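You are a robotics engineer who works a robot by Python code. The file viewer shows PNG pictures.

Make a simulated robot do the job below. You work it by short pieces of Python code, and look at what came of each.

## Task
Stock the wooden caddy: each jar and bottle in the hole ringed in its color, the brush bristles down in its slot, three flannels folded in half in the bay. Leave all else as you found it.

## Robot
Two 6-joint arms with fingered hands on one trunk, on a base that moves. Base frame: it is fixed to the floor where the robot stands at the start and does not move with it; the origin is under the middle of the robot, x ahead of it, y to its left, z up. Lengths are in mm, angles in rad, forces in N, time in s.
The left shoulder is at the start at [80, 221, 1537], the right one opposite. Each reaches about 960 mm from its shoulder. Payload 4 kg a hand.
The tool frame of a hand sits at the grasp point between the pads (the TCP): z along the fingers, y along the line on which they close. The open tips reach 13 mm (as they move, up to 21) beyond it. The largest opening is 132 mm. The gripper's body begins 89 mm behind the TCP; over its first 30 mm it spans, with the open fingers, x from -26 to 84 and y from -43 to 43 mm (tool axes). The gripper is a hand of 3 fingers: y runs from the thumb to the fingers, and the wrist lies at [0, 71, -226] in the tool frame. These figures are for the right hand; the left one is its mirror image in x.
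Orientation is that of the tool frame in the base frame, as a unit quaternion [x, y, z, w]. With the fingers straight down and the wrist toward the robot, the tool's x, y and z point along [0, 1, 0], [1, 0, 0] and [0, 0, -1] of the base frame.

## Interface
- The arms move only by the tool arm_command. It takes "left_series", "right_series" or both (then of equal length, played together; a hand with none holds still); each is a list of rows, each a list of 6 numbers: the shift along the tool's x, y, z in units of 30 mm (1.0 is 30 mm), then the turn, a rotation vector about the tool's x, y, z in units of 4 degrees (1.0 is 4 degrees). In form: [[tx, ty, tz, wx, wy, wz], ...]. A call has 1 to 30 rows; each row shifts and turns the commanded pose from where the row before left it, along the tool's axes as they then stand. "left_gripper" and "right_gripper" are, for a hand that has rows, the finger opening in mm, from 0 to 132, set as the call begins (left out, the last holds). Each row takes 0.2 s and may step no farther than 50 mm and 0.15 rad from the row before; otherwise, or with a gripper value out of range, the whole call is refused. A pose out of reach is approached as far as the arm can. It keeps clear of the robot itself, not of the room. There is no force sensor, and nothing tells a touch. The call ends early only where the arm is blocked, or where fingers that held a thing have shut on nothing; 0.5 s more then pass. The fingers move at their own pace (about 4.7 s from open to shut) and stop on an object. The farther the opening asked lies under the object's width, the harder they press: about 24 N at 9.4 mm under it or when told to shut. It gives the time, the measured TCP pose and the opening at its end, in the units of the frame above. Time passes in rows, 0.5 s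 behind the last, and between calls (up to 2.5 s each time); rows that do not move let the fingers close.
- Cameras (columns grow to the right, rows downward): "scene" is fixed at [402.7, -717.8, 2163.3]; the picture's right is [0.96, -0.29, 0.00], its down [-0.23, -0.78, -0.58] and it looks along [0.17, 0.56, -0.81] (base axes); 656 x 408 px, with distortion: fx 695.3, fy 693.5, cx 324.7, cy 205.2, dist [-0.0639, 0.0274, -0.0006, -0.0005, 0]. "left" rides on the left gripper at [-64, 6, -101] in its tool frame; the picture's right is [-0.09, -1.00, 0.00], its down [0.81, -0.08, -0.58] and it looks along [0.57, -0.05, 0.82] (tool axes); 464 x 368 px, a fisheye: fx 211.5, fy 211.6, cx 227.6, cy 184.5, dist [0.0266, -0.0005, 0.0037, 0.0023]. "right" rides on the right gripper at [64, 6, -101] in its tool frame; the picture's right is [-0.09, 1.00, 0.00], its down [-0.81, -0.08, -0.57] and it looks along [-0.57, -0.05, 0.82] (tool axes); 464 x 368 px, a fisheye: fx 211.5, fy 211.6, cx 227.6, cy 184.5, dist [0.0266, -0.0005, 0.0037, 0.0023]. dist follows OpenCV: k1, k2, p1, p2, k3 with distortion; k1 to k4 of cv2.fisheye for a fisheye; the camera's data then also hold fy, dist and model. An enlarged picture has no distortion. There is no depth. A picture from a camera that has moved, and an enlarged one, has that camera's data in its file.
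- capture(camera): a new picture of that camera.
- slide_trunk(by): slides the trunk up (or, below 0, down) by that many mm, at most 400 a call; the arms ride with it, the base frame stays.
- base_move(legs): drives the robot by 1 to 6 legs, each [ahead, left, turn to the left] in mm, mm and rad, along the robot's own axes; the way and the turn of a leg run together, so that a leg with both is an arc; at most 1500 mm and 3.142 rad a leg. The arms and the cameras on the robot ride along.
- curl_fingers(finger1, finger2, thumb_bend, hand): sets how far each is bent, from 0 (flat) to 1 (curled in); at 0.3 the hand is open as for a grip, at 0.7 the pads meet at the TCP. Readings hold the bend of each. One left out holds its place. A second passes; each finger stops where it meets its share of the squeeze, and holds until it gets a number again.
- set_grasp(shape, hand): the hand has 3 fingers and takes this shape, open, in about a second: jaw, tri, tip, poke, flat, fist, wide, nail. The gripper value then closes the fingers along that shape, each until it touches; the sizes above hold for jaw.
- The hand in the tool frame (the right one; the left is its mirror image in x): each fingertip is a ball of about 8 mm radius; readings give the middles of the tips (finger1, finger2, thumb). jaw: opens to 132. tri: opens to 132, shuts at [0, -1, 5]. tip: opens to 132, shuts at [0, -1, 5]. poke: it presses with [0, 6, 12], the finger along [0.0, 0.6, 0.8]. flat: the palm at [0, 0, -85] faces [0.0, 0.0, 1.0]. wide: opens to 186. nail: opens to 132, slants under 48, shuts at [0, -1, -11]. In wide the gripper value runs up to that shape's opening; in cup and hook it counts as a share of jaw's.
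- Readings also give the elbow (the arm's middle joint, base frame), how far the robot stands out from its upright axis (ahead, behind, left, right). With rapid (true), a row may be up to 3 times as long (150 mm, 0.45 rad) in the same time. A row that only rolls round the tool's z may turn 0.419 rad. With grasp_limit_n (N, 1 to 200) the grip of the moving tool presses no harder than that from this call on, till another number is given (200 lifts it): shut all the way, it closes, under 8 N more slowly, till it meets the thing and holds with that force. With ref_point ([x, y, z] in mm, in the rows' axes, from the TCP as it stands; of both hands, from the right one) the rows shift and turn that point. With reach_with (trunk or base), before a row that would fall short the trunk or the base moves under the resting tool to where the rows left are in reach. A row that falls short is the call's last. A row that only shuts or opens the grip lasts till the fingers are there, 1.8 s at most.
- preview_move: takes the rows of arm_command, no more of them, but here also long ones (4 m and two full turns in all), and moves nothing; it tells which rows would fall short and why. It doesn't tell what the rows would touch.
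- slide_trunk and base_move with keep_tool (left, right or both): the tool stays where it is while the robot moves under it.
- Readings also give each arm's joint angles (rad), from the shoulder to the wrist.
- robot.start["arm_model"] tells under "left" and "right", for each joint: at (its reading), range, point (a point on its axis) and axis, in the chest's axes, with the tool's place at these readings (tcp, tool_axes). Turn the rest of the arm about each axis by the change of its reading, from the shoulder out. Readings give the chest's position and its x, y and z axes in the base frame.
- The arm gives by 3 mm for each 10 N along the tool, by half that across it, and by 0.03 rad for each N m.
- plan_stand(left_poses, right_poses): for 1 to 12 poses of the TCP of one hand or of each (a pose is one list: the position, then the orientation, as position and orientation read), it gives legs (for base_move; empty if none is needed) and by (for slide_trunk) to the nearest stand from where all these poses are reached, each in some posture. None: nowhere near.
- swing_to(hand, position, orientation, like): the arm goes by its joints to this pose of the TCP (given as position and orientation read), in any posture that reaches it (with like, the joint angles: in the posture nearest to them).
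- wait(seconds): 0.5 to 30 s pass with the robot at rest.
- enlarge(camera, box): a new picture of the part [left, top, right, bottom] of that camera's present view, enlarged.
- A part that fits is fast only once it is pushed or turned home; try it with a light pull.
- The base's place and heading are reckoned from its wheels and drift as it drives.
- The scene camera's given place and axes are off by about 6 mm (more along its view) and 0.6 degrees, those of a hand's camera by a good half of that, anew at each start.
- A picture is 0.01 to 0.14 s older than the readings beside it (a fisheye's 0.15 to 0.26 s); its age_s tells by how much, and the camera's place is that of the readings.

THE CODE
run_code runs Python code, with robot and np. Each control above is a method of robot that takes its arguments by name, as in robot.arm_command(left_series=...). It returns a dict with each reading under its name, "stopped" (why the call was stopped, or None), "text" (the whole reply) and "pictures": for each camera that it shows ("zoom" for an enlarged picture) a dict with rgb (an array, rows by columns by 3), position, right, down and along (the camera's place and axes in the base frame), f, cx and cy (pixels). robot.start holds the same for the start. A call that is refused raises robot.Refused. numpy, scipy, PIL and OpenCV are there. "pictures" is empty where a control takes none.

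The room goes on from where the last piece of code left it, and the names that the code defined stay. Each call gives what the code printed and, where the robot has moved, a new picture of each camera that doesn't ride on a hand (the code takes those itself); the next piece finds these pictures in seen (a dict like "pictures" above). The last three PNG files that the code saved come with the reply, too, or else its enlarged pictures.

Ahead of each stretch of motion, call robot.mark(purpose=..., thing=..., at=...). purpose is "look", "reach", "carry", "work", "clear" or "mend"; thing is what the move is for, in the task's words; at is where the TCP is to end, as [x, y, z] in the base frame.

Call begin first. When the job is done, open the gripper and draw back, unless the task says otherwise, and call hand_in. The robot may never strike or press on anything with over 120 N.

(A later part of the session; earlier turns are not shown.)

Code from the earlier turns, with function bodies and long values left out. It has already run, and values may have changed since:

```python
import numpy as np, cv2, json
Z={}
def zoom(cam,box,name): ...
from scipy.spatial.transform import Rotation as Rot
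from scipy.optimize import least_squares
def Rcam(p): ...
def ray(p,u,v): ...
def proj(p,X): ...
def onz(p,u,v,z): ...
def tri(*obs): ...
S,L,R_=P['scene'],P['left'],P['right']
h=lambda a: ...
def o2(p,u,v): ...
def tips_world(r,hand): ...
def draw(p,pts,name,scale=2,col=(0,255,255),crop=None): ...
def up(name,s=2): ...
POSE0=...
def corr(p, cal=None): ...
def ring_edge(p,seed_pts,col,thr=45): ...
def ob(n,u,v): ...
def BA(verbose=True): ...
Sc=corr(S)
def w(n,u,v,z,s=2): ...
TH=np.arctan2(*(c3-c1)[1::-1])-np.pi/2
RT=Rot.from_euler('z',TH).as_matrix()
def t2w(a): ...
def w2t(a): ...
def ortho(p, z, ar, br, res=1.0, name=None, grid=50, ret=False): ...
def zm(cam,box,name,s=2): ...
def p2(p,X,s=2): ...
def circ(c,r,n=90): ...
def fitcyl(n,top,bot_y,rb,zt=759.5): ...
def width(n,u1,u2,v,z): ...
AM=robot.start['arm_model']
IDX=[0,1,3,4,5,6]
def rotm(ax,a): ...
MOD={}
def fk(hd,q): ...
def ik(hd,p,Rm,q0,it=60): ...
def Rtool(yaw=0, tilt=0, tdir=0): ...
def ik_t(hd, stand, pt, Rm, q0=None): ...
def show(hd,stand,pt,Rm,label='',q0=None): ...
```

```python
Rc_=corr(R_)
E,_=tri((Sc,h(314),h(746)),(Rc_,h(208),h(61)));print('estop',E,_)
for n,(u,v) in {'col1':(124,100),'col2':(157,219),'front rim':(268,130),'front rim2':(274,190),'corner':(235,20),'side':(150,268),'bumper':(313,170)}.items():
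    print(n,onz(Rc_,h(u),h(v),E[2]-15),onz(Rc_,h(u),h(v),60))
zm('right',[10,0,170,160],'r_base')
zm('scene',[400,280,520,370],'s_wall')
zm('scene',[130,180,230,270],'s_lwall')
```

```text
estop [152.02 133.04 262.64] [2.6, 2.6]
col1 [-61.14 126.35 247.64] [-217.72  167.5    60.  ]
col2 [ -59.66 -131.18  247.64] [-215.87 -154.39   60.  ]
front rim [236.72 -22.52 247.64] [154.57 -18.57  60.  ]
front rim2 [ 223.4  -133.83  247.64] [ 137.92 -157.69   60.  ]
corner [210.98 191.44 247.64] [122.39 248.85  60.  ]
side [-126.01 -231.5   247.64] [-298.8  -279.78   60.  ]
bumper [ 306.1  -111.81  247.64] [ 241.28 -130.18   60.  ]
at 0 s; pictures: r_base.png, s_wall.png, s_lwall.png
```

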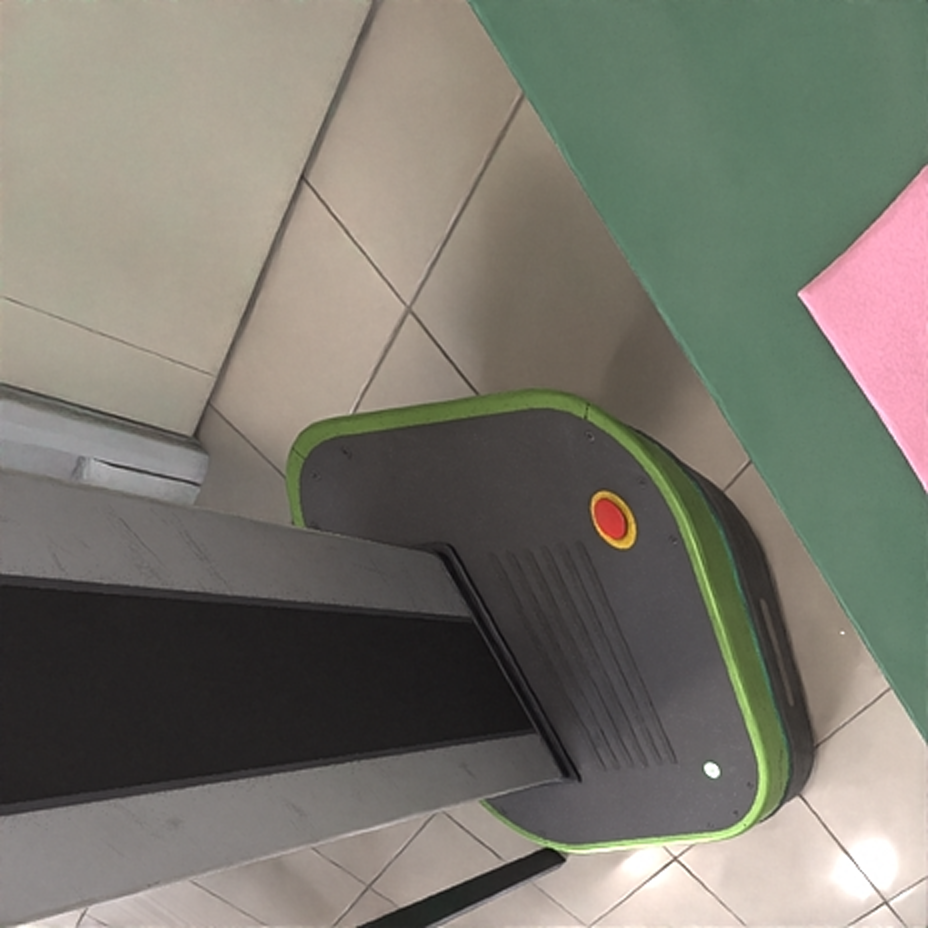

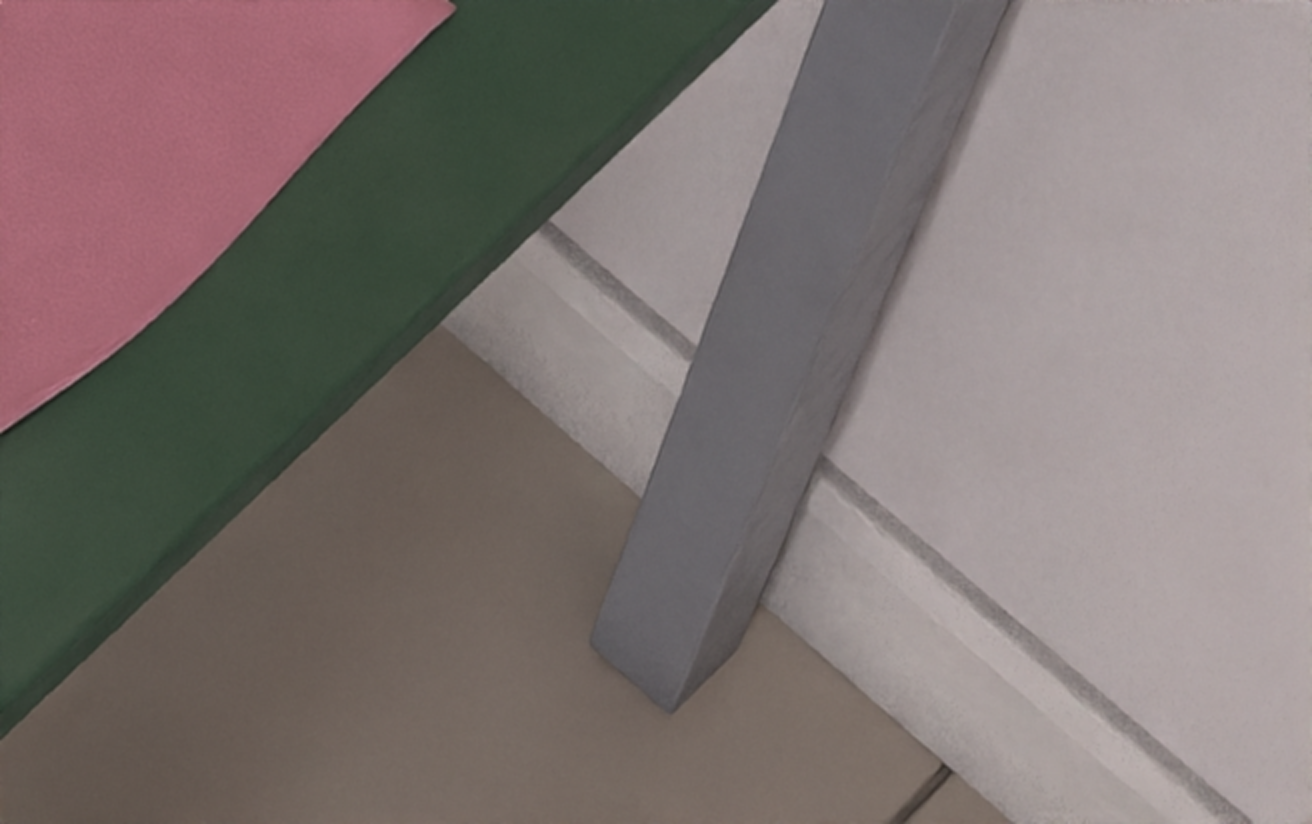

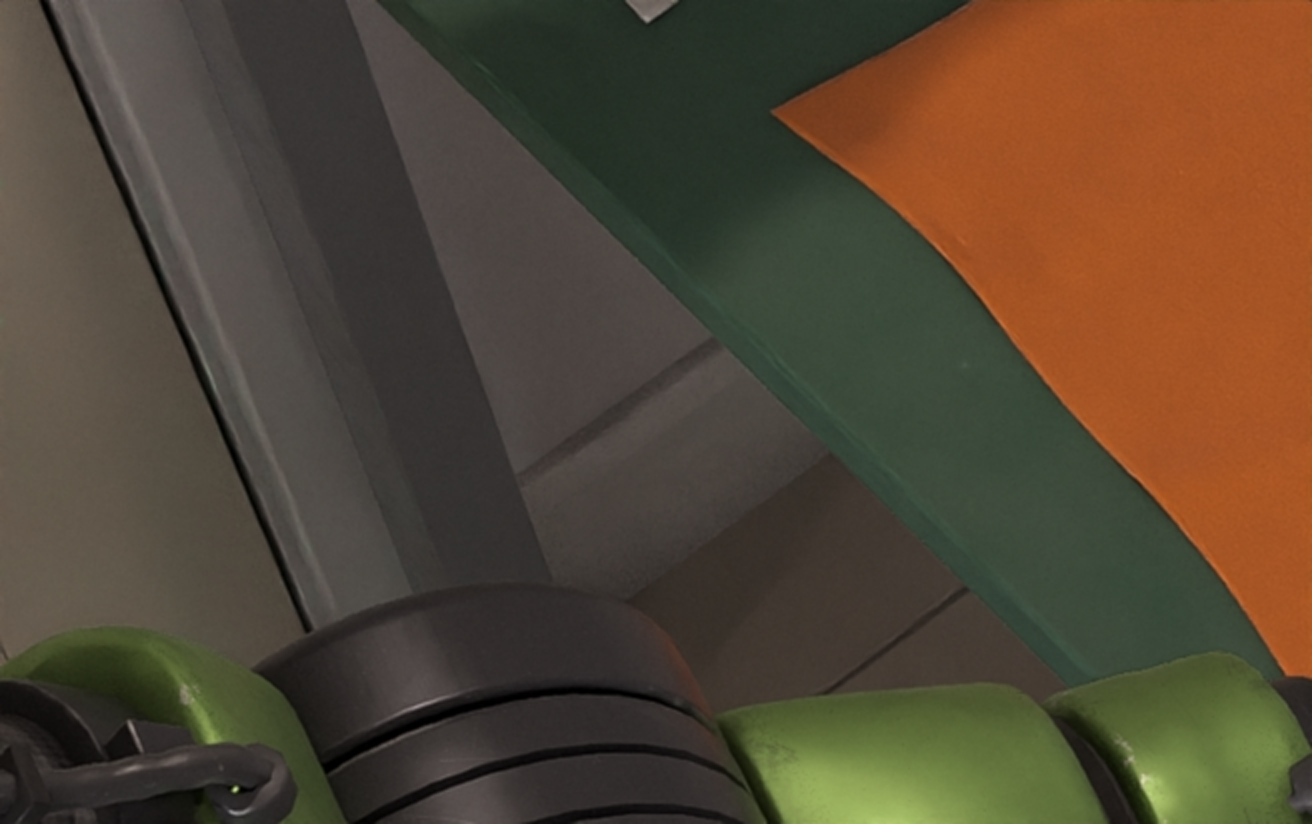

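```python
print('leg',[w2t(w('s_wall',u,v,0)) for u,v in [(672,712),(590,645),(735,648)]])
print('back skirting',w2t(w('s_wall',443,325,0)),w2t(w('s_wall',1010,822,0)))
print('left skirting',w2t(w('s_lwall',625,602,0)),w2t(w('s_lwall',836,453,0)))
import time,itertools
def feas(hd,stand,pt,Rm,q0=None):
    m=MOD[hd]
    if q0 is None:
        q0=m['at'].copy()
        yv=Rm[:,1]; sh=np.array([stand[0]+80,stand[1]+(221 if hd=='left' else -221)])
        phi=np.arctan2(pt[1]-sh[1],pt[0]-sh[0]); rel=(np.arctan2(yv[1],yv[0])-phi+np.pi)%(2*np.pi)-np.pi
        sg=1 if hd=='left' else -1
        q0[0]=sg*phi; q0[4]=sg*.6*np.sin(rel); q0[5]=-1.3+(-.6)*np.cos(rel); q0[6]=sg*np.clip(rel,-2.9,2.9); q0[1]=.5;q0[3]=.9
    q,e,mar,pts=ik_t(hd,stand,pt,Rm,q0)
    mar=mar.copy(); mar[2]=mar[2]/3
    return (mar.min() if e<.5 else -e/200),q,pts
def phase(stand3,poses,zs=range(1280,1581,20)):
    best=(-9,0)
    for z in zs:
        v=9
        for hd,pt,Rm in poses:
            v=min(v,feas(hd,(*stand3,z),pt,Rm)[0])
            if v<best[0]: break
        if v>best[0]: best=(round(v,2),z)
    return best
def cloth(b): return [(hd,(175,b+s*100,z),Rtool(0,0)) for hd,s in (('left',1),('right',-1)) for z in (770,)]
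bay=[(hd,(a,834+s*100,z),Rtool(0,tl_)) for hd,s in (('left',1),('right',-1)) for a,z,tl_ in ((520,915,45),(405,800,35))]
items=[('right',p,Rtool(y)) for p,y in [((374,195,825),135),((449,164,825),135),((512,629,830),150),((512,629,880),150),((527,304,800),135),((420,481,800),150),((465,408,795),-90),((527,166,785),-166)]]
t0=time.time()
for a in (-220,-160,-110):
  for b in (440,500,560):
    s=(a,b,0)
    print(s,'pink',phase(s,cloth(185)),'or',phase(s,cloth(510)),'wh',phase(s,cloth(825)),'bay',phase(s,bay),'items',phase(s,items),round(time.time()-t0))
```

```text
leg [array([528.87,  13.47,   0.  ]), array([527.04,  51.05,   0.  ]), array([564.75,  13.68,   0.  ])]
back skirting [585.22 173.8    0.  ] [585.05 -97.63   0.  ]
left skirting [ 106.8  1016.14    0.  ] [ 212.07 1014.65    0.  ]
(-220, 440, 0) pink (np.float64(-0.01), 1480) or (np.float64(0.18), 1560) wh (np.float64(-0.14), 1400) bay (np.float64(-0.21), 1280) items (np.float64(-0.22), 1280) 2
(-220, 500, 0) pink (np.float64(-0.09), 1440) or (np.float64(0.24), 1560) wh (np.float64(-0.08), 1440) bay (np.float64(-0.04), 1280) items (np.float64(-0.08), 1280) 4
(-220, 560, 0) pink (np.float64(-0.16), 1400) or (np.float64(0.2), 1560) wh (np.float64(-0.04), 1480) bay (np.float64(0.16), 1340) items (np.float64(0.18), 1280) 6
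(-160, 440, 0) pink (np.float64(0.06), 1500) or (np.float64(0.24), 1580) wh (np.float64(-0.07), 1420) bay (np.float64(-0.02), 1280) items (np.float64(-0.02), 1280) 8
(-160, 500, 0) pink (np.float64(0.0), 1460) or (np.float64(0.28), 1580) wh (np.float64(0.01), 1460) bay (np.float64(0.16), 1360) items (np.float64(0.22), 1300) 10
(-160, 560, 0) pink (np.float64(-0.07), 1420) or (np.float64(0.25), 1580) wh (np.float64(0.07), 1500) bay (np.float64(0.24), 1420) items (np.float64(0.25), 1360) 12
(-110, 440, 0) pink (np.float64(0.14), 1520) or (np.float64(0.29), 1580) wh (np.float64(-0.02), 1420) bay (np.float64(0.13), 1360) items (np.float64(0.18), 1320) 13
(-110, 500, 0) pink (np.float64(0.08), 1480) or (np.float64(0.32), 1580) wh (np.float64(0.08), 1480) bay (np.float64(0.21), 1420) items (np.float64(0.23), 1380) 15
(-110, 560, 0) pink (np.float64(0.03), 1440) or (np.float64(0.29), 1580) wh (np.float64(0.14), 1520) bay (np.float64(0.29), 1440) items (np.float64(0.27), 1420) 17
at 0 s; pictures: none, as the robot has not moved
```

```python
ST=dict(robot.start)
DRIFT=np.zeros(3)   # true = Rz(d[2]) * (reckoned - PIV) + PIV + d[:2]
PIV=t2w([300,500,0])
def r2true(X,d=None):
    d=DRIFT if d is None else d
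    return (np.array(X,float)-PIV)@rotm([0,0,1],d[2]).T+PIV+[d[0],d[1],0]
def true2r(X,d=None):
    d=DRIFT if d is None else d
    return (np.array(X,float)-PIV-[d[0],d[1],0])@rotm([0,0,1],d[2])+PIV
def v2R(v):
    # v = a,b,z,yaw,lean toward +a,lean toward +b (deg)
    return Rtool(v[3],np.hypot(v[4],v[5]),np.degrees(np.arctan2(v[5],v[4])))
def v2pose(v): return true2r(t2w(v[:3])),rotm([0,0,1],-DRIFT[2])@RT@v2R(v)
def pose(hd): return np.array(ST[hd+'_position'],float),Rot.from_quat(ST[hd+'_orientation']).as_matrix()
def pose2v(p,Rm,yaw_near=0):
    Rt=RT.T@rotm([0,0,1],DRIFT[2])@Rm; z=Rt[:,2]
    tilt=np.degrees(np.arccos(np.clip(-z[2],-1,1))); td=np.arctan2(z[1],z[0])
    Rl=Rtool(0,tilt,np.degrees(td))@Rtool().T; y=(Rl.T@Rt)[:,1]; yaw=np.degrees(np.arctan2(y[1],y[0]))
    yaw=(yaw-yaw_near+180)%360-180+yaw_near
    return np.array([*w2t(r2true(p)),yaw,tilt*np.cos(td),tilt*np.sin(td)])
YAW={'left':-26,'right':-26}
def cur(hd):
    v=pose2v(*pose(hd),YAW[hd]); YAW[hd]=v[3]; return v
def V(a,b,z,yaw,ta=0,tb=0): return np.array([a,b,z,yaw,ta,tb],float)
def plan(wps,speeds,smooth=1.6,start=None,wmax=7.5):
    # wps: {hand:[v,...]} equal length; speeds mm per row per segment
    hs=list(wps); W={hd:np.array([cur(hd) if start is None else start[hd]]+list(wps[hd])) for hd in hs}
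    n=len(wps[hs[0]]); speeds=[speeds]*n if np.isscalar(speeds) else speeds
    T=[0]
    for i in range(n):
        d=max(max(np.linalg.norm(W[hd][i+1,:3]-W[hd][i,:3])/speeds[i],np.linalg.norm(W[hd][i+1,3:]-W[hd][i,3:])/wmax) for hd in hs)
        T.append(T[-1]+max(d,1e-3))
    N=int(np.ceil(T[-1]+smooth-1e-6)); T=np.array(T)*(N-smooth)/T[-1]
    out={}
    for hd in hs:
        sm=[]
        for k in range(1,N+1):
            ts=k-np.linspace(0,smooth,21)
            sm.append([np.interp(ts,T,W[hd][:,j]).mean() for j in range(6)])
        out[hd]=np.array(sm)
    return out
def torows(p,Rm,poses):
    rows=[]
    for q,Q in poses:
        rows.append([*(Rm.T@(q-p)/30),*(np.degrees(Rot.from_matrix(Rm.T@Q).as_rotvec())/4)]); p,Rm=q,Q
    return np.round(rows,5).tolist()
def rows_of(tr): return {hd+'_series':torows(*pose(hd),[v2pose(v) for v in tr[hd]]) for hd in tr}
def upd(r):
    for k,v in r.items():
        if k not in('pictures','text'): ST[k]=v
    if r.get('stopped'): print('STOPPED:',r['stopped'])
    return r
def rep(hs=('left','right')):
    for hd in hs: print(hd,cur(hd).round(1),'grip',ST[hd+'_grip_width'],'q',np.array(ST[hd+'_joint angles'])[IDX],'tips',ST[hd+'_fingertips'])
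    print('chest z',ST['chest position'][2],'t',ST['t'])
def check(tr,dz=0):
    C=np.array(ST['chest position'])+[0,0,dz]; A=np.array(ST['chest axes']).T
    for hd in tr:
        q=np.array(ST[hd+'_joint angles']); worst=(9,);em=0; wa=-1e9;wb=-1e9;ez=1e9
        for k,v in enumerate(tr[hd]):
            p,Rm=v2pose(v); q,e,mar=ik(hd,A.T@(p-C),A.T@Rm,q); em=max(em,e)
            if mar.min()<worst[0]: worst=(round(mar.min(),2),int(mar.argmin()),k)
            pts=w2t(r2true(fk(hd,q)[2]@A.T+C)); wa=max(wa,pts[4,0]); wb=max(wb,pts[4,1],pts[2,1]); ez=min(ez,pts[2,2])
        print(' check',hd,'rows',len(tr[hd]),'err %.1f'%em,'margin',worst,'end q',q[IDX],'wrist max a %.0f b %.0f elbow min z %.0f'%(wa,wb,ez))
def preview(tr):
    r=robot.preview_move(**rows_of(tr)); print(r['text'][:900]); return r
def go(tr,lg=None,rg=None,**kw):
    a=rows_of(tr)
    if lg is not None: a['left_gripper']=lg
    if rg is not None: a['right_gripper']=rg
    r=upd(robot.arm_command(**a,**kw))
    for hd in tr: YAW[hd]=tr[hd][-1][3]
    for hd in tr: print('  miss',hd,(cur(hd)-tr[hd][-1]).round(1))
    return r
def mark(purpose,thing,v): robot.mark(purpose=purpose,thing=thing,at=[round(float(x),1) for x in v2pose(v)[0]])
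# travel poses: as they will stand over the first things after the drive and the trunk's descent
STAND=np.array([-100,510.])
bx,by,bh=ST['robot x, y, heading']
def from_stand(v):
    rel=np.array([v[0]-STAND[0],v[1]-STAND[1],v[2]])
    p=rotm([0,0,1],bh)@rel+[bx,by,0]
    return V(*w2t(p),v[3]+np.degrees(bh-TH),v[4],v[5])
vl=from_stand(V(290,665,1010,-75)); vr=from_stand(V(350,215,1020,125))
print(cur('left'),vl,cur('right'),vr)
tr=plan({'left':[vl],'right':[vr]},35)
check(tr); r=preview(tr)
```

```text
[216.1  628.88 895.6  -26.38  -0.11  -0.04] [ -34.72  451.17 1010.   -101.67    0.      0.  ] [  1.71 146.72 895.9  -26.38  -0.11  -0.04] [-183.08   22.12 1020.     98.33    0.      0.  ]
 check left rows 19 err 74.9 margin (np.float64(0.0), 4, 1) end q [-0.41 -0.04  1.96 -0.71 -2.01 -1.27] wrist max a 274 b 636 elbow min z 1161
 check right rows 19 err 55.2 margin (np.float64(0.0), 4, 0) end q [ 0.07 -0.12  2.05 -0.53 -1.47 -2.31] wrist max a 63 b 259 elbow min z 1160
left hand would fall short: row 2, 3, 4, 5, 6, 7, 8, 9, 10, 11, 12, 13, 14, 15, 16, 18 (row 2: joint 5 at its end (1 is at the shoulder); short by 9.0 mm and 0.035 rad; no clear posture reaches the last pose from here; it does with the base -141.0 mm ahead and -141.0 to the left; it does with the tool turned by [0.14, -0.506, 0.0] rad about the base axes; with reach_with the robot looks for a place from which the rows are in reach)
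right hand would fall short: row 1, 2, 3, 4, 5, 6, 7, 8, 9, 10, 11, 12, 13, 14, 15, 16, 17, 18, 19 (row 1: joint 5 at its end (1 is at the shoulder); short by 4.0 mm and 0.017 rad; another posture of the arm reaches the last pose; with reach_with the robot looks for a place from which the rows are in reach)
left fingertips at the last pose, as now bent (base frame): [[394.0, 74.0, 1006.0], [418.0, 80.0, 1006.0], [368.0, 221.0, 1007.0]]
right fingertips at the
at 0 s; pictures: scene
```

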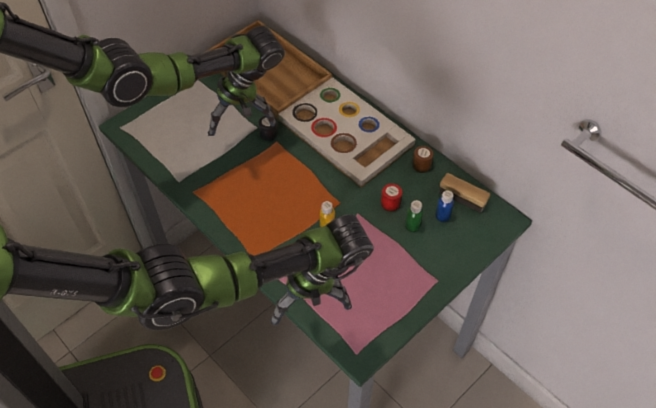

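```python
for z in (810,860,910):
  print('TCP z',z,'chest 1450; rows: distance from shoulder; cols rel yaw 0,30,..,165')
  for d in (250,320,390,460,530,600,670):
    print(d,[ '%.2f'%feas('right',(-86,218,0,1450),(d,0,z),Rtool(y))[0] for y in (0,30,60,90,120,150,165)])
```

```text
TCP z 810 chest 1450; rows: distance from shoulder; cols rel yaw 0,30,..,165
250 ['-0.45', '-0.32', '-0.01', '0.24', '0.21', '0.20', '0.19']
320 ['-0.43', '-0.29', '0.01', '0.29', '0.26', '0.24', '0.23']
390 ['-0.33', '-0.21', '0.06', '0.33', '0.32', '0.29', '0.27']
460 ['-0.13', '-0.04', '0.14', '0.39', '0.39', '0.36', '0.26']
530 ['-0.06', '-0.03', '0.19', '0.28', '0.35', '0.40', '0.27']
600 ['-0.31', '-0.28', '-0.20', '-0.08', '0.19', '0.27', '0.29']
670 ['-0.56', '-0.53', '-0.45', '-0.34', '-0.22', '-0.12', '-0.09']
TCP z 860 chest 1450; rows: distance from shoulder; cols rel yaw 0,30,..,165
250 ['-0.75', '-0.58', '-0.20', '0.17', '0.16', '0.14', '0.14']
320 ['-0.73', '-0.55', '-0.17', '0.19', '0.21', '0.19', '0.18']
390 ['-0.63', '-0.46', '-0.10', '0.22', '0.27', '0.24', '0.23']
460 ['-0.43', '-0.30', '0.00', '0.27', '0.34', '0.31', '0.22']
530 ['-0.06', '-0.01', '0.13', '0.35', '0.41', '0.39', '0.22']
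600 ['-0.20', '-0.17', '-0.09', '0.18', '0.29', '0.35', '0.24']
670 ['-0.46', '-0.43', '-0.35', '-0.23', '-0.09', '0.15', '0.19']
TCP z 910 chest 1450; rows: distance from shoulder; cols rel yaw 0,30,..,165
250 ['-1.15', '-0.88', '-0.40', '0.05', '0.12', '0.10', '0.09']
320 ['-1.10', '-0.83', '-0.36', '0.07', '0.17', '0.14', '0.14']
390 ['-0.96', '-0.72', '-0.29', '0.11', '0.22', '0.20', '0.19']
460 ['-0.74', '-0.55', '-0.18', '0.17', '0.30', '0.26', '0.18']
530 ['-0.40', '-0.29', '-0.01', '0.25', '0.38', '0.34', '0.19']
600 ['-0.11', '-0.08', '0.14', '0.27', '0.35', '0.40', '0.20']
670 ['-0.37', '-0.34', '-0.26', '-0.13', '0.14', '0.25', '0.24']
at 0 s; pictures: none, as the robot has not moved
```

```python
def pl(v):
    p,Rm=v2pose(from_stand(v)); return [*map(float,p),*map(float,Rot.from_matrix(Rm).as_quat())]
def ps(name,Ls,Rs):
    r=robot.plan_stand(left_poses=[pl(v) for v in Ls],right_poses=[pl(v) for v in Rs])
    print(name,r['text'][:300].replace('\n',' | '))
for a in (-100,-130):
  STAND=np.array([a,510.])
  print(STAND)
  for n,b in (('pink',185),('orange',510),('white',825)):
    ps(n,[V(175,b+95,770,0)],[V(175,b-95,770,0)])
    ps(n+' up',[V(175,b+95,770,0),V(280,b+95,920,0,40)],[V(175,b-95,770,0),V(280,b-95,920,0,40)])
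  ps('bay',[V(520,929,915,0,45),V(420,929,800,0,40)],[V(520,739,915,0,45),V(420,739,800,0,40)])
```

```text
[-100.  510.]
pink legs: [[150.0, 0.0, 0.0]] | by: -200.0
pink up legs: [[150.0, -300.0, 0.0]] | by: 0.0
orange legs: [[150.0, 0.0, 0.0]] | by: 0.0
orange up legs: [[150.0, 0.0, 0.0]] | by: 0.0
white legs: [[225.0, 75.0, 0.0]] | by: -100.0
white up legs: [[225.0, 75.0, 0.0]] | by: -100.0
bay legs: [[75.0, 0.0, 0.0]] | by: -200.0
[-130.  510.]
pink legs: [[225.0, 0.0, 0.0]] | by: -200.0
pink up legs: [[150.0, -300.0, 0.0]] | by: 0.0
orange legs: [[150.0, 0.0, 0.0]] | by: 0.0
orange up legs: [[150.0, 0.0, 0.0]] | by: 0.0
white legs: [[225.0, 0.0, 0.0]] | by: -200.0
white up legs: [[150.0, 300.0, 0.0]] | by: 0.0
bay legs: [[75.0, 150.0, 0.0]] | by: -100.0
at 0 s; pictures: scene
```

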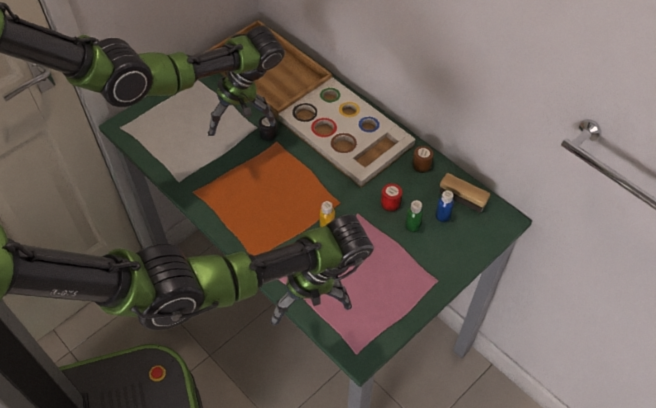

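```python
def from_stand(v):
    rel=np.array([v[0]-STAND[0],v[1]-STAND[1],v[2]])
    p=rotm([0,0,1],bh)@rel+[bx,by,0]; ln=rotm([0,0,1],bh-TH)@[v[4],v[5],0]
    return V(*w2t(p),v[3]+np.degrees(bh-TH),ln[0],ln[1])
STAND=np.array([-100,510.])
def pv(name,Ls,Rs,dz=0):
    tr={'left':[from_stand(v+[0,0,dz,0,0,0]) for v in Ls],'right':[from_stand(v+[0,0,dz,0,0,0]) for v in Rs]}
    print('==',name); check(tr); r=robot.preview_move(**rows_of(tr)); print('\n'.join(l for l in r['text'].split('\n') if 'fingertips' not in l)[:900])
pv('orange',[V(175,605,770,0)],[V(175,415,770,0)])
pv('pink',[V(175,280,770,0)],[V(175,90,770,0)],57)
pv('white',[V(175,920,770,0)],[V(175,730,770,0)],57)
```

```text
== orange
 check left rows 1 err 0.0 margin (np.float64(0.19), 4, 0) end q [-0.46 -0.12  1.3   0.3  -1.82  0.43] wrist max a -101 b 658 elbow min z 1161
 check right rows 1 err 0.0 margin (np.float64(0.19), 4, 0) end q [-0.43 -0.13  1.31  0.28 -1.82  0.42] wrist max a -186 b 256 elbow min z 1161
left hand would fall short: row 1 (row 1: joint 5 at its end (1 is at the shoulder); short by 408.0 mm and 0.0 rad; another posture of the arm reaches the last pose; with reach_with the robot looks for a place from which the rows are in reach)
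right hand would fall short: row 1 (row 1: joint 5 at its end (1 is at the shoulder); short by 300.0 mm and 0.0 rad; another posture of the arm reaches the last pose; with reach_with the robot looks for a place from which the rows are in reach)
== pink
 check left rows 1 err 0.0 margin (np.float64(0.43), 2, 0) end q [-1.05  0.6   0.47  0.59 -1.49  0.86] wrist max a -247 b 409 elbow min z 1250
 check right rows 1 err 0.0 margin (np.float64(0.09), 4, 0) end q [ 0.66 -0.09  1.45 -0.43 -1.92 -0.69] wrist max a -332 b 252 elbow min z 1160
left hand would fall short: row 1 (row 1: joint 5 at its end (1 is at the shoulder); short by 686.0 mm and 0.0 rad; another posture of the arm reaches the last pose; with reach_with the robot looks for a place from which the rows are in reach)
right hand would fall short: row 1 (row 1: joint 5 at its end (1 is at the shoulder); short by 430.0 mm and 0.0 rad; another posture of the arm reaches the last pose; with reach_with the robot looks for a place from which the rows are in reach)
== white
 check left rows 1 err 0.0 margin (np.float64(0.07), 4, 0) end q [ 0.61 -0.11  1.47 -0.41 -1.94 -0.64] wrist max a 40 b 699 elbow min z 1160
 check right rows 1 err 0.0 margin (np.float64(0.45), 4, 0) end q [-1.03  0.5   0.65  0.58 -1.56  0.9 ] wrist max a -45 b 529 elbow min z 1226
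left hand would fall short: row 1 (row 1: joint 5 at its end (1 is at the shoulder); short by 238.0 mm and 0.0 rad; another posture of the arm reaches the last pose; with reach_with the robot looks for a place from which the rows are in reach)
right hand would fall short: row 1 (row 1: joint 5 at its end (1 is at the shoulder); short by 410.0 mm and 0.0 rad; another posture of the arm reaches the last pose; with reach_with the robot looks for a place from which the rows are in reach)
at 0 s; pictures: scene
```

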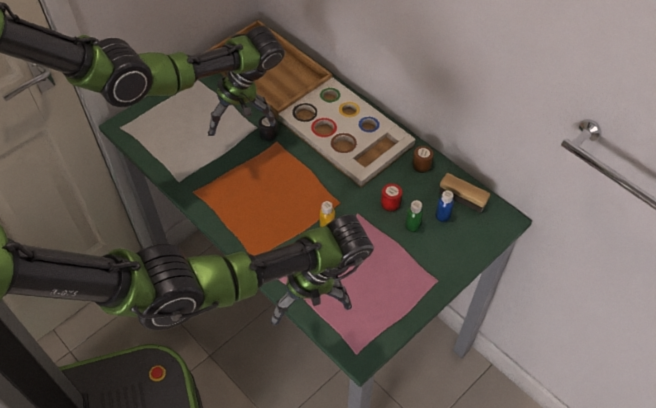

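```python
def two(a,b,z,lean=0,hw=95): return V(a,b+hw,z,0,lean),V(a,b-hw,z,0,lean)
def pv2(name,seq,chest):
    dz=1537-chest
    Ls=[V(300,850,780-dz,0,20)]+[s[0] for s in seq]; Rs=[V(300,400,780-dz,0,20)]+[s[1] for s in seq]
    pv(name,Ls,Rs,dz)
pv2('pink',[two(260,450,820,30),two(220,185,830,20),two(175,185,790),two(175,185,770),two(200,185,850,20),two(250,185,930,45),two(280,780,930,45)],1480)
pv2('white',[two(220,825,830,20),two(175,825,790),two(175,825,770),two(200,825,850,20),two(250,825,930,45)],1480)
pv2('bay',[two(280,780,930,45),two(520,834,915,45),two(430,834,800,40)],1430)
vl=from_stand(V(290,665,990,-130)); vr=from_stand(V(350,215,1000,125))
l0,r0=cur('left'),cur('right')
tr=plan({'left':[l0+[0,0,0,-70,0,0]+np.r_[(vl-l0)[:2]*.25,0,0,0,0],vl],'right':[r0+[0,0,0,75,0,0]+np.r_[(vr-r0)[:2]*.25,0,0,0,0],vr]},35)
check(tr); r=preview(tr)
```

```text
== pink
 check left rows 8 err 0.0 margin (np.float64(0.33), 4, 6) end q [ 0.63 -0.39  2.13  0.05 -1.67 -0.63] wrist max a 48 b 692 elbow min z 1161
 check right rows 8 err 0.0 margin (np.float64(0.04), 4, 3) end q [-1.12  0.14  1.61 -0.08 -1.72  1.11] wrist max a -132 b 523 elbow min z 1160
left hand would fall short: row 8 (row 8: the arm would meet the robot's body; short by 95.0 mm and 0.0 rad; another posture of the arm reaches the last pose; with reach_with the robot looks for a place from which the rows are in reach)
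right hand would fall short: row 8 (row 8: the arm would meet the robot's body; short by 560.0 mm and 0.0 rad; another posture of the arm reaches the last pose; with reach_with the robot looks for a place from which the rows are in reach)
== white
 check left rows 6 err 0.0 margin (np.float64(0.02), 4, 2) end q [ 0.86 -0.37  2.11  0.07 -1.69 -0.85] wrist max a 48 b 746 elbow min z 1160
 check right rows 6 err 0.0 margin (np.float64(0.31), 4, 5) end q [-1.22  0.23  1.5  -0.08 -1.7   1.21] wrist max a -45 b 576 elbow min z 1161
every row is in reach
== bay
 check left rows 4 err 0.0 margin (np.float64(0.18), 4, 1) end q [ 0.49  0.08  1.49  0.   -1.56 -0.5 ] wrist max a 191 b 692 elbow min z 1161
 check right rows 4 err 0.0 margin (np.float64(0.15), 4, 1) end q [-0.89  0.64  0.65 -0.   -1.28  0.9 ] wrist max a 106 b 523 elbow min z 1161
every row is in reach
 check left rows 20 err 0.0 margin (np.float64(0.05), 4, 1) end q [-0.44 -0.23  2.06 -0.67 -1.61 -1.94] wrist max a 277 b 690 elbow min z 1161
 check right rows 20 err 10.0 margin (np.float64(0.0), 4, 0) end q [ 0.07 -0.13  2.   -0.53 -1.42 -2.28] wrist max a 65 b 262 elbow min z 1160
right hand would fall short: row 2, 3, 4, 6 (row 2: joint 5 at its end (1 is at the shoulder); short by 4.0 mm and 0.052 rad; another posture of the arm reaches the last pose; with reach_with the robot looks for a place from which the rows are in reach)
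left fingertips at the last pose, as now bent (base frame): [[331.0, 100.0, 986.0], [349.0, 85.0, 986.0], [436.0, 206.0, 987.0]]
right fingertips at the last pose, as now bent (base frame): [[393.0, -247.0, 996.0], [412.0, -234.0, 996.0], [487.0, -363.0, 997.0]]
at 0 s; pictures: scene
```

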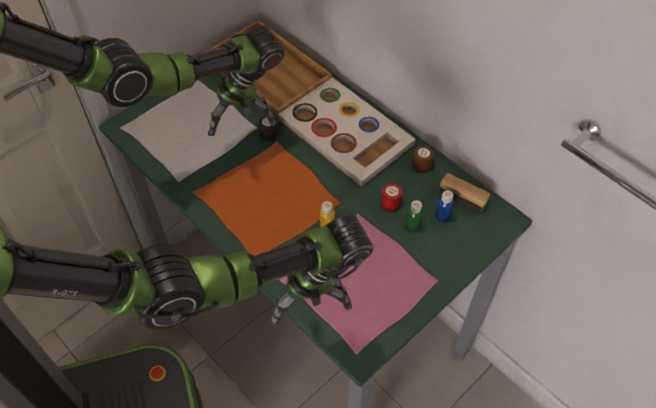

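```python
fw=rotm([0,0,1],bh-TH)@[1,0,0]
ml=l0+[0,0,15,-60,10*fw[0],10*fw[1]]+np.r_[(vl-l0)[:2]*.3,0,0,0,0]
mr=r0+[0,0,20,70,16*fw[0],16*fw[1]]+np.r_[(vr-r0)[:2]*.3,0,0,0,0]
tr=plan({'left':[ml,vl],'right':[mr,vr]},35)
check(tr); r=preview(tr)
if 'every row' in r['text']:
    mark('reach','black jar and green bottle',vr)
    go(tr,lg=74,rg=62); rep(); print(ST['stands out'])
```

```text
check left rows 21 err 0.0 margin (np.float64(0.03), 4, 1) end q [-0.44 -0.23  2.06 -0.67 -1.61 -1.94] wrist max a 275 b 690 elbow min z 1160
 check right rows 21 err 14.1 margin (np.float64(0.0), 4, 0) end q [ 0.07 -0.13  2.   -0.53 -1.42 -2.28] wrist max a 63 b 262 elbow min z 1160
right hand would fall short: row 2, 3, 4, 5, 6, 7, 8, 9, 10, 11, 12, 13, 14, 15, 16, 17, 18, 19, 20, 21 (row 2: joint 5 at its end (1 is at the shoulder); short by 8.0 mm and 0.105 rad; another posture of the arm reaches the last pose; with reach_with the robot looks for a place from which the rows are in reach)
left fingertips at the last pose, as now bent (base frame): [[331.0, 100.0, 986.0], [349.0, 85.0, 986.0], [436.0, 206.0, 987.0]]
right fingertips at the last pose, as now bent (base frame): [[393.0, -247.0, 996.0], [412.0, -234.0, 996.0], [487.0, -363.0, 997.0]]
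at 0 s; pictures: scene
```

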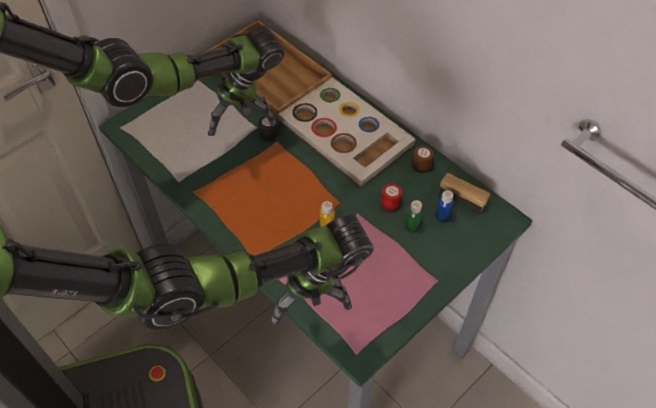

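```python
ml=l0+[0,0,5,-60,0,0]+np.r_[(vl-l0)[:2]*.2,0,0,0,0]
mr=r0+[5,-25,-12,75,0,0]
tr=plan({'left':[ml,vl],'right':[mr,vr]},35)
check(tr); r=preview(tr)
if 'every row' in r['text']:
    mark('reach','black jar and green bottle',vr)
    go(tr,lg=74,rg=62); rep(); print(ST['stands out'])
```

```text
check left rows 21 err 0.0 margin (np.float64(0.04), 4, 1) end q [-0.44 -0.23  2.06 -0.67 -1.61 -1.94] wrist max a 277 b 690 elbow min z 1161
 check right rows 21 err 0.0 margin (np.float64(0.01), 4, 0) end q [ 0.07 -0.13  2.   -0.53 -1.42 -2.28] wrist max a 75 b 262 elbow min z 1160
every row is in reach
left fingertips at the last pose, as now bent (base frame): [[331.0, 100.0, 986.0], [349.0, 85.0, 986.0], [436.0, 206.0, 987.0]]
right fingertips at the last pose, as now bent (base frame): [[393.0, -247.0, 996.0], [412.0, -234.0, 996.0], [487.0, -363.0, 997.0]]
  miss left [-1.2 -0.4  0.9  0.   0.2  0.2]
  miss right [-1.8  0.3  0.4 -0.1  0.2 -0.1]
left [ -35.9  450.8  990.9 -156.6    0.2    0.2] grip 73.9 q [-0.45 -0.24  2.07 -0.68 -1.61 -1.93] tips [[-12.2, 44.4, 4.7], [11.7, 44.2, 5.4], [-0.4, -46.0, 4.3]]
right [-184.9   22.4 1000.4   98.3    0.2   -0.1] grip 62.2 q [ 0.07 -0.14  2.01 -0.53 -1.41 -2.28] tips [[11.3, 38.1, 5.4], [-12.1, 38.4, 6.0], [0.3, -39.9, 4.1]]
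chest z 1537.2 t 5.5
[500.0, 290.0, 320.0, 370.0]
at 5 s; pictures: scene
```

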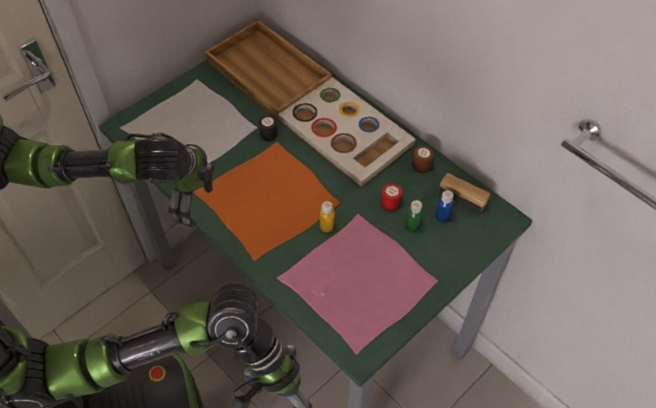

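```python
EPOCH=0
def tag(p,cam):
    p['cam']=cam; p['ep']=EPOCH
    if cam!='scene': p['tool']=pose(cam)
    return p
def zm(cam,box,name,s=2):
    p=tag(robot.enlarge(camera=cam,box=[int(x) for x in box])['pictures']['zoom'],cam); Z[name]=p
    if s: up(name,s)
    return p
def cap(cam,name,s=2):
    p=tag(robot.capture(camera=cam)['pictures'][cam],cam); Z[name]=p
    if s: up(name,s)
    return p
cap('scene','S1',0)
zm('scene',[195,10,345,120],'s1_bay',0); zm('scene',[110,70,270,190],'s1_w',0); zm('scene',[185,135,350,270],'s1_o',0); zm('scene',[270,205,445,360],'s1_p',0)
zm('scene',[280,180,380,243],'s1_y',0); zm('scene',[225,95,325,158],'s1_k',0)
zm('scene',[280,80,390,160],'s1_holes',0); zm('scene',[330,115,430,190],'s1_slot',0)
ortho(Z['S1'],760.7,(-30,630),(-30,1050),0.85,'ortho.png')
cap('left','L1'); cap('right','R1')
```

```text
at 5 s; pictures: ortho.png, L1.png, R1.png
```

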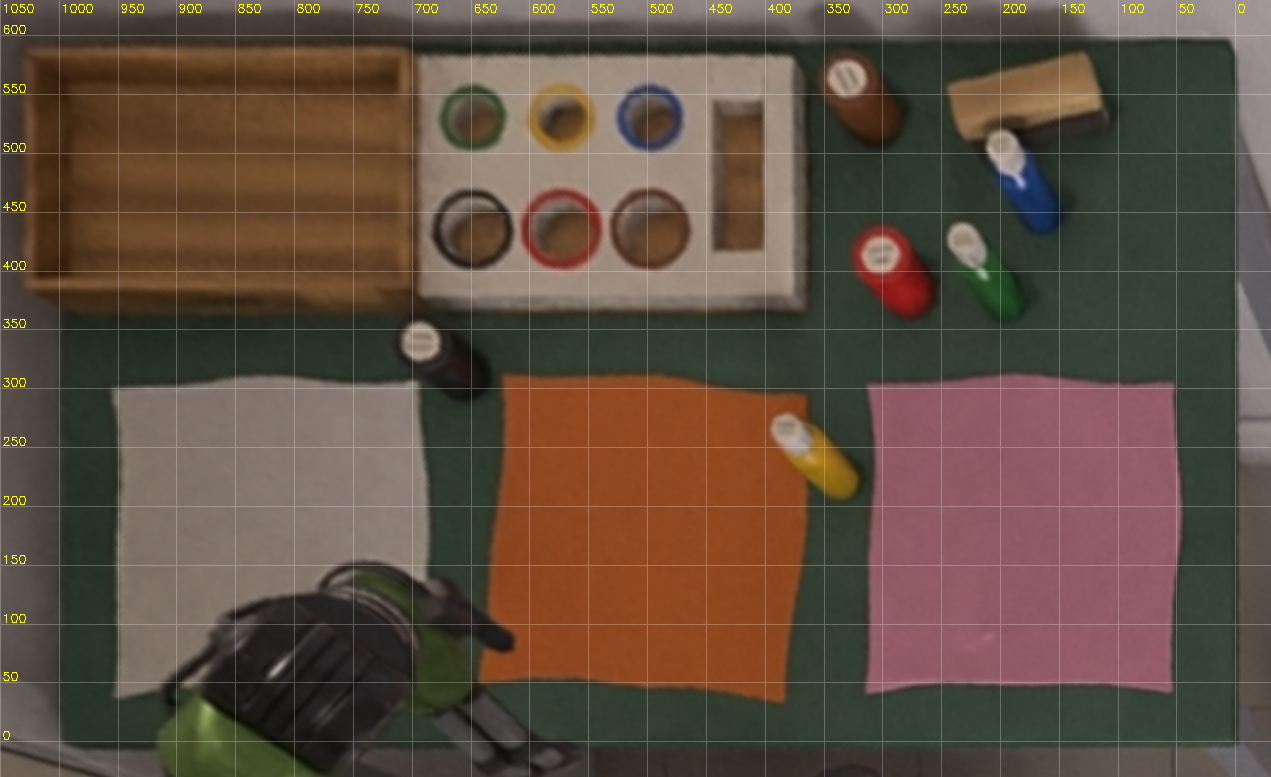

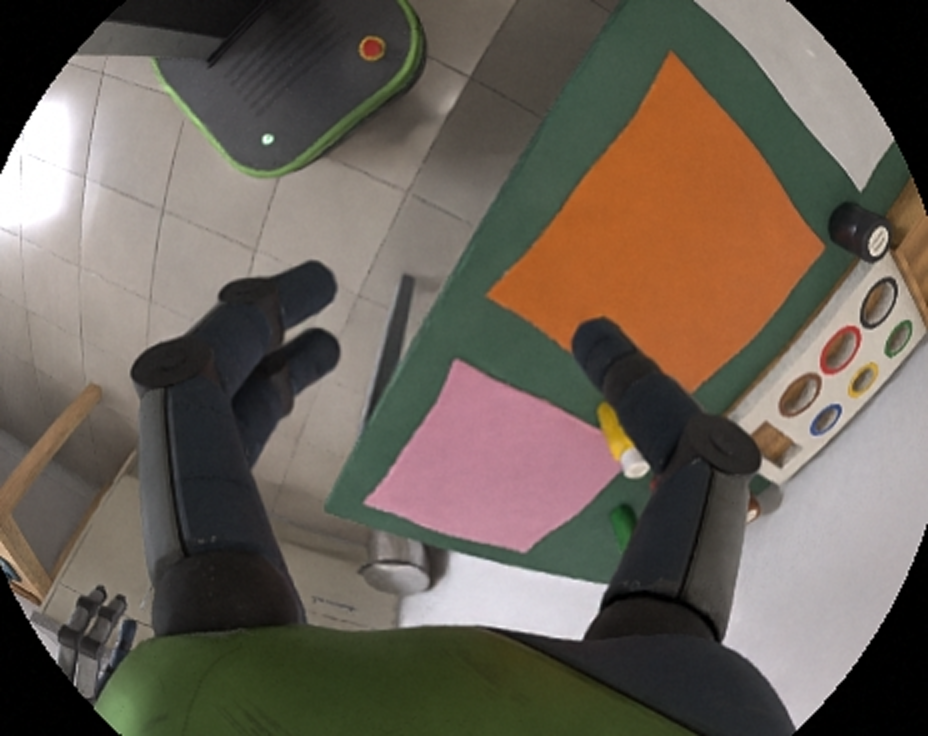

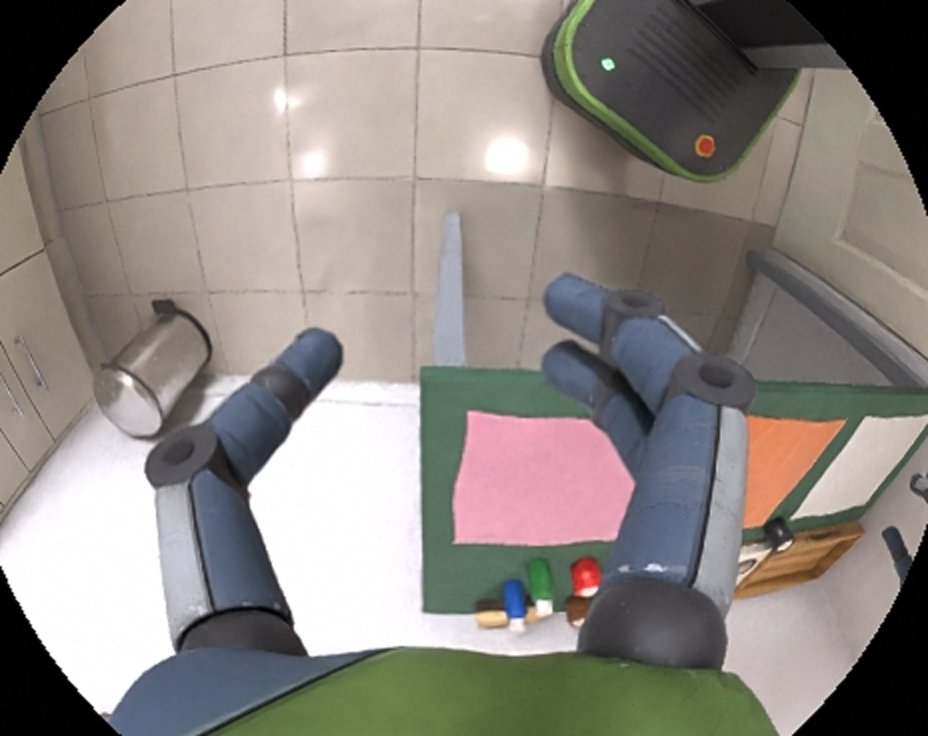

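```python
pL,RL=POSE0['left']
for n,a,b in [('f mid',(993,347),(168,362)),('f dist',(1067,448),(195,292)),('th mid',(352,449),(718,443))]:
    X,e=tri((corr(Z['z_lt']),h(a[0]),h(a[1])),(corr(L),h(b[0]),h(b[1]))); print(n,RL.T@(X-pL),e)
def on_tool_x(p,u,v,x,s=2):
    pp,Rm=p['tool']; o,d=ray(corr(p),(u+.5)/s-.5,(v+.5)/s-.5); o=Rm.T@(o-pp); d=Rm.T@d
    return o+d*(x-o[0])/d[0]
L['tool']=POSE0['left'];R_['tool']=POSE0['right']
for x in (-24,-27):
  print(x,on_tool_x(L,168,362,x),on_tool_x(L,195,292,x),on_tool_x(Z['L1'],172,360,x),on_tool_x(Z['L1'],252,290,x))
  print(x,on_tool_x(R_,728,381,-x),on_tool_x(R_,703,305,-x),on_tool_x(Z['R1'],715,378,-x),on_tool_x(Z['R1'],632,303,-x))
for x in (13,15): print(on_tool_x(R_,180,462,x),on_tool_x(Z['R1'],180,452,x))
zm('left',[380,90,464,240],'L1a');zm('left',[170,130,330,290],'L1b');zm('right',[195,170,325,320],'R1a')
```

```text
f mid [-19.38  59.24 -46.66] [0.4, 0.4]
f dist [-19.15  70.99 -15.42] [0.3, 0.3]
th mid [ -8.25 -57.69 -45.97] [0.0, 0.0]
-24 [-24.    54.06 -52.16] [-24.    64.2  -24.56] [-24.    52.98 -51.71] [-24.    49.15 -22.93]
-24 [ 24.    54.25 -49.6 ] [ 24.    64.49 -20.37] [ 24.    51.04 -49.68] [ 24.    45.47 -19.78]
-27 [-27.    50.53 -56.1 ] [-27.    59.91 -30.58] [-27.    49.49 -55.72] [-27.    45.94 -29.11]
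-27 [ 27.    51.15 -53.22] [ 27.    60.7  -25.97] [ 27.    48.1  -53.38] [ 27.    42.92 -25.54]
[ 13.   -55.65 -50.6 ] [ 13.   -56.52 -48.66]
[ 15.   -53.31 -52.49] [ 15.   -54.13 -50.66]
at 5 s; pictures: L1a.png, L1b.png, R1a.png
```

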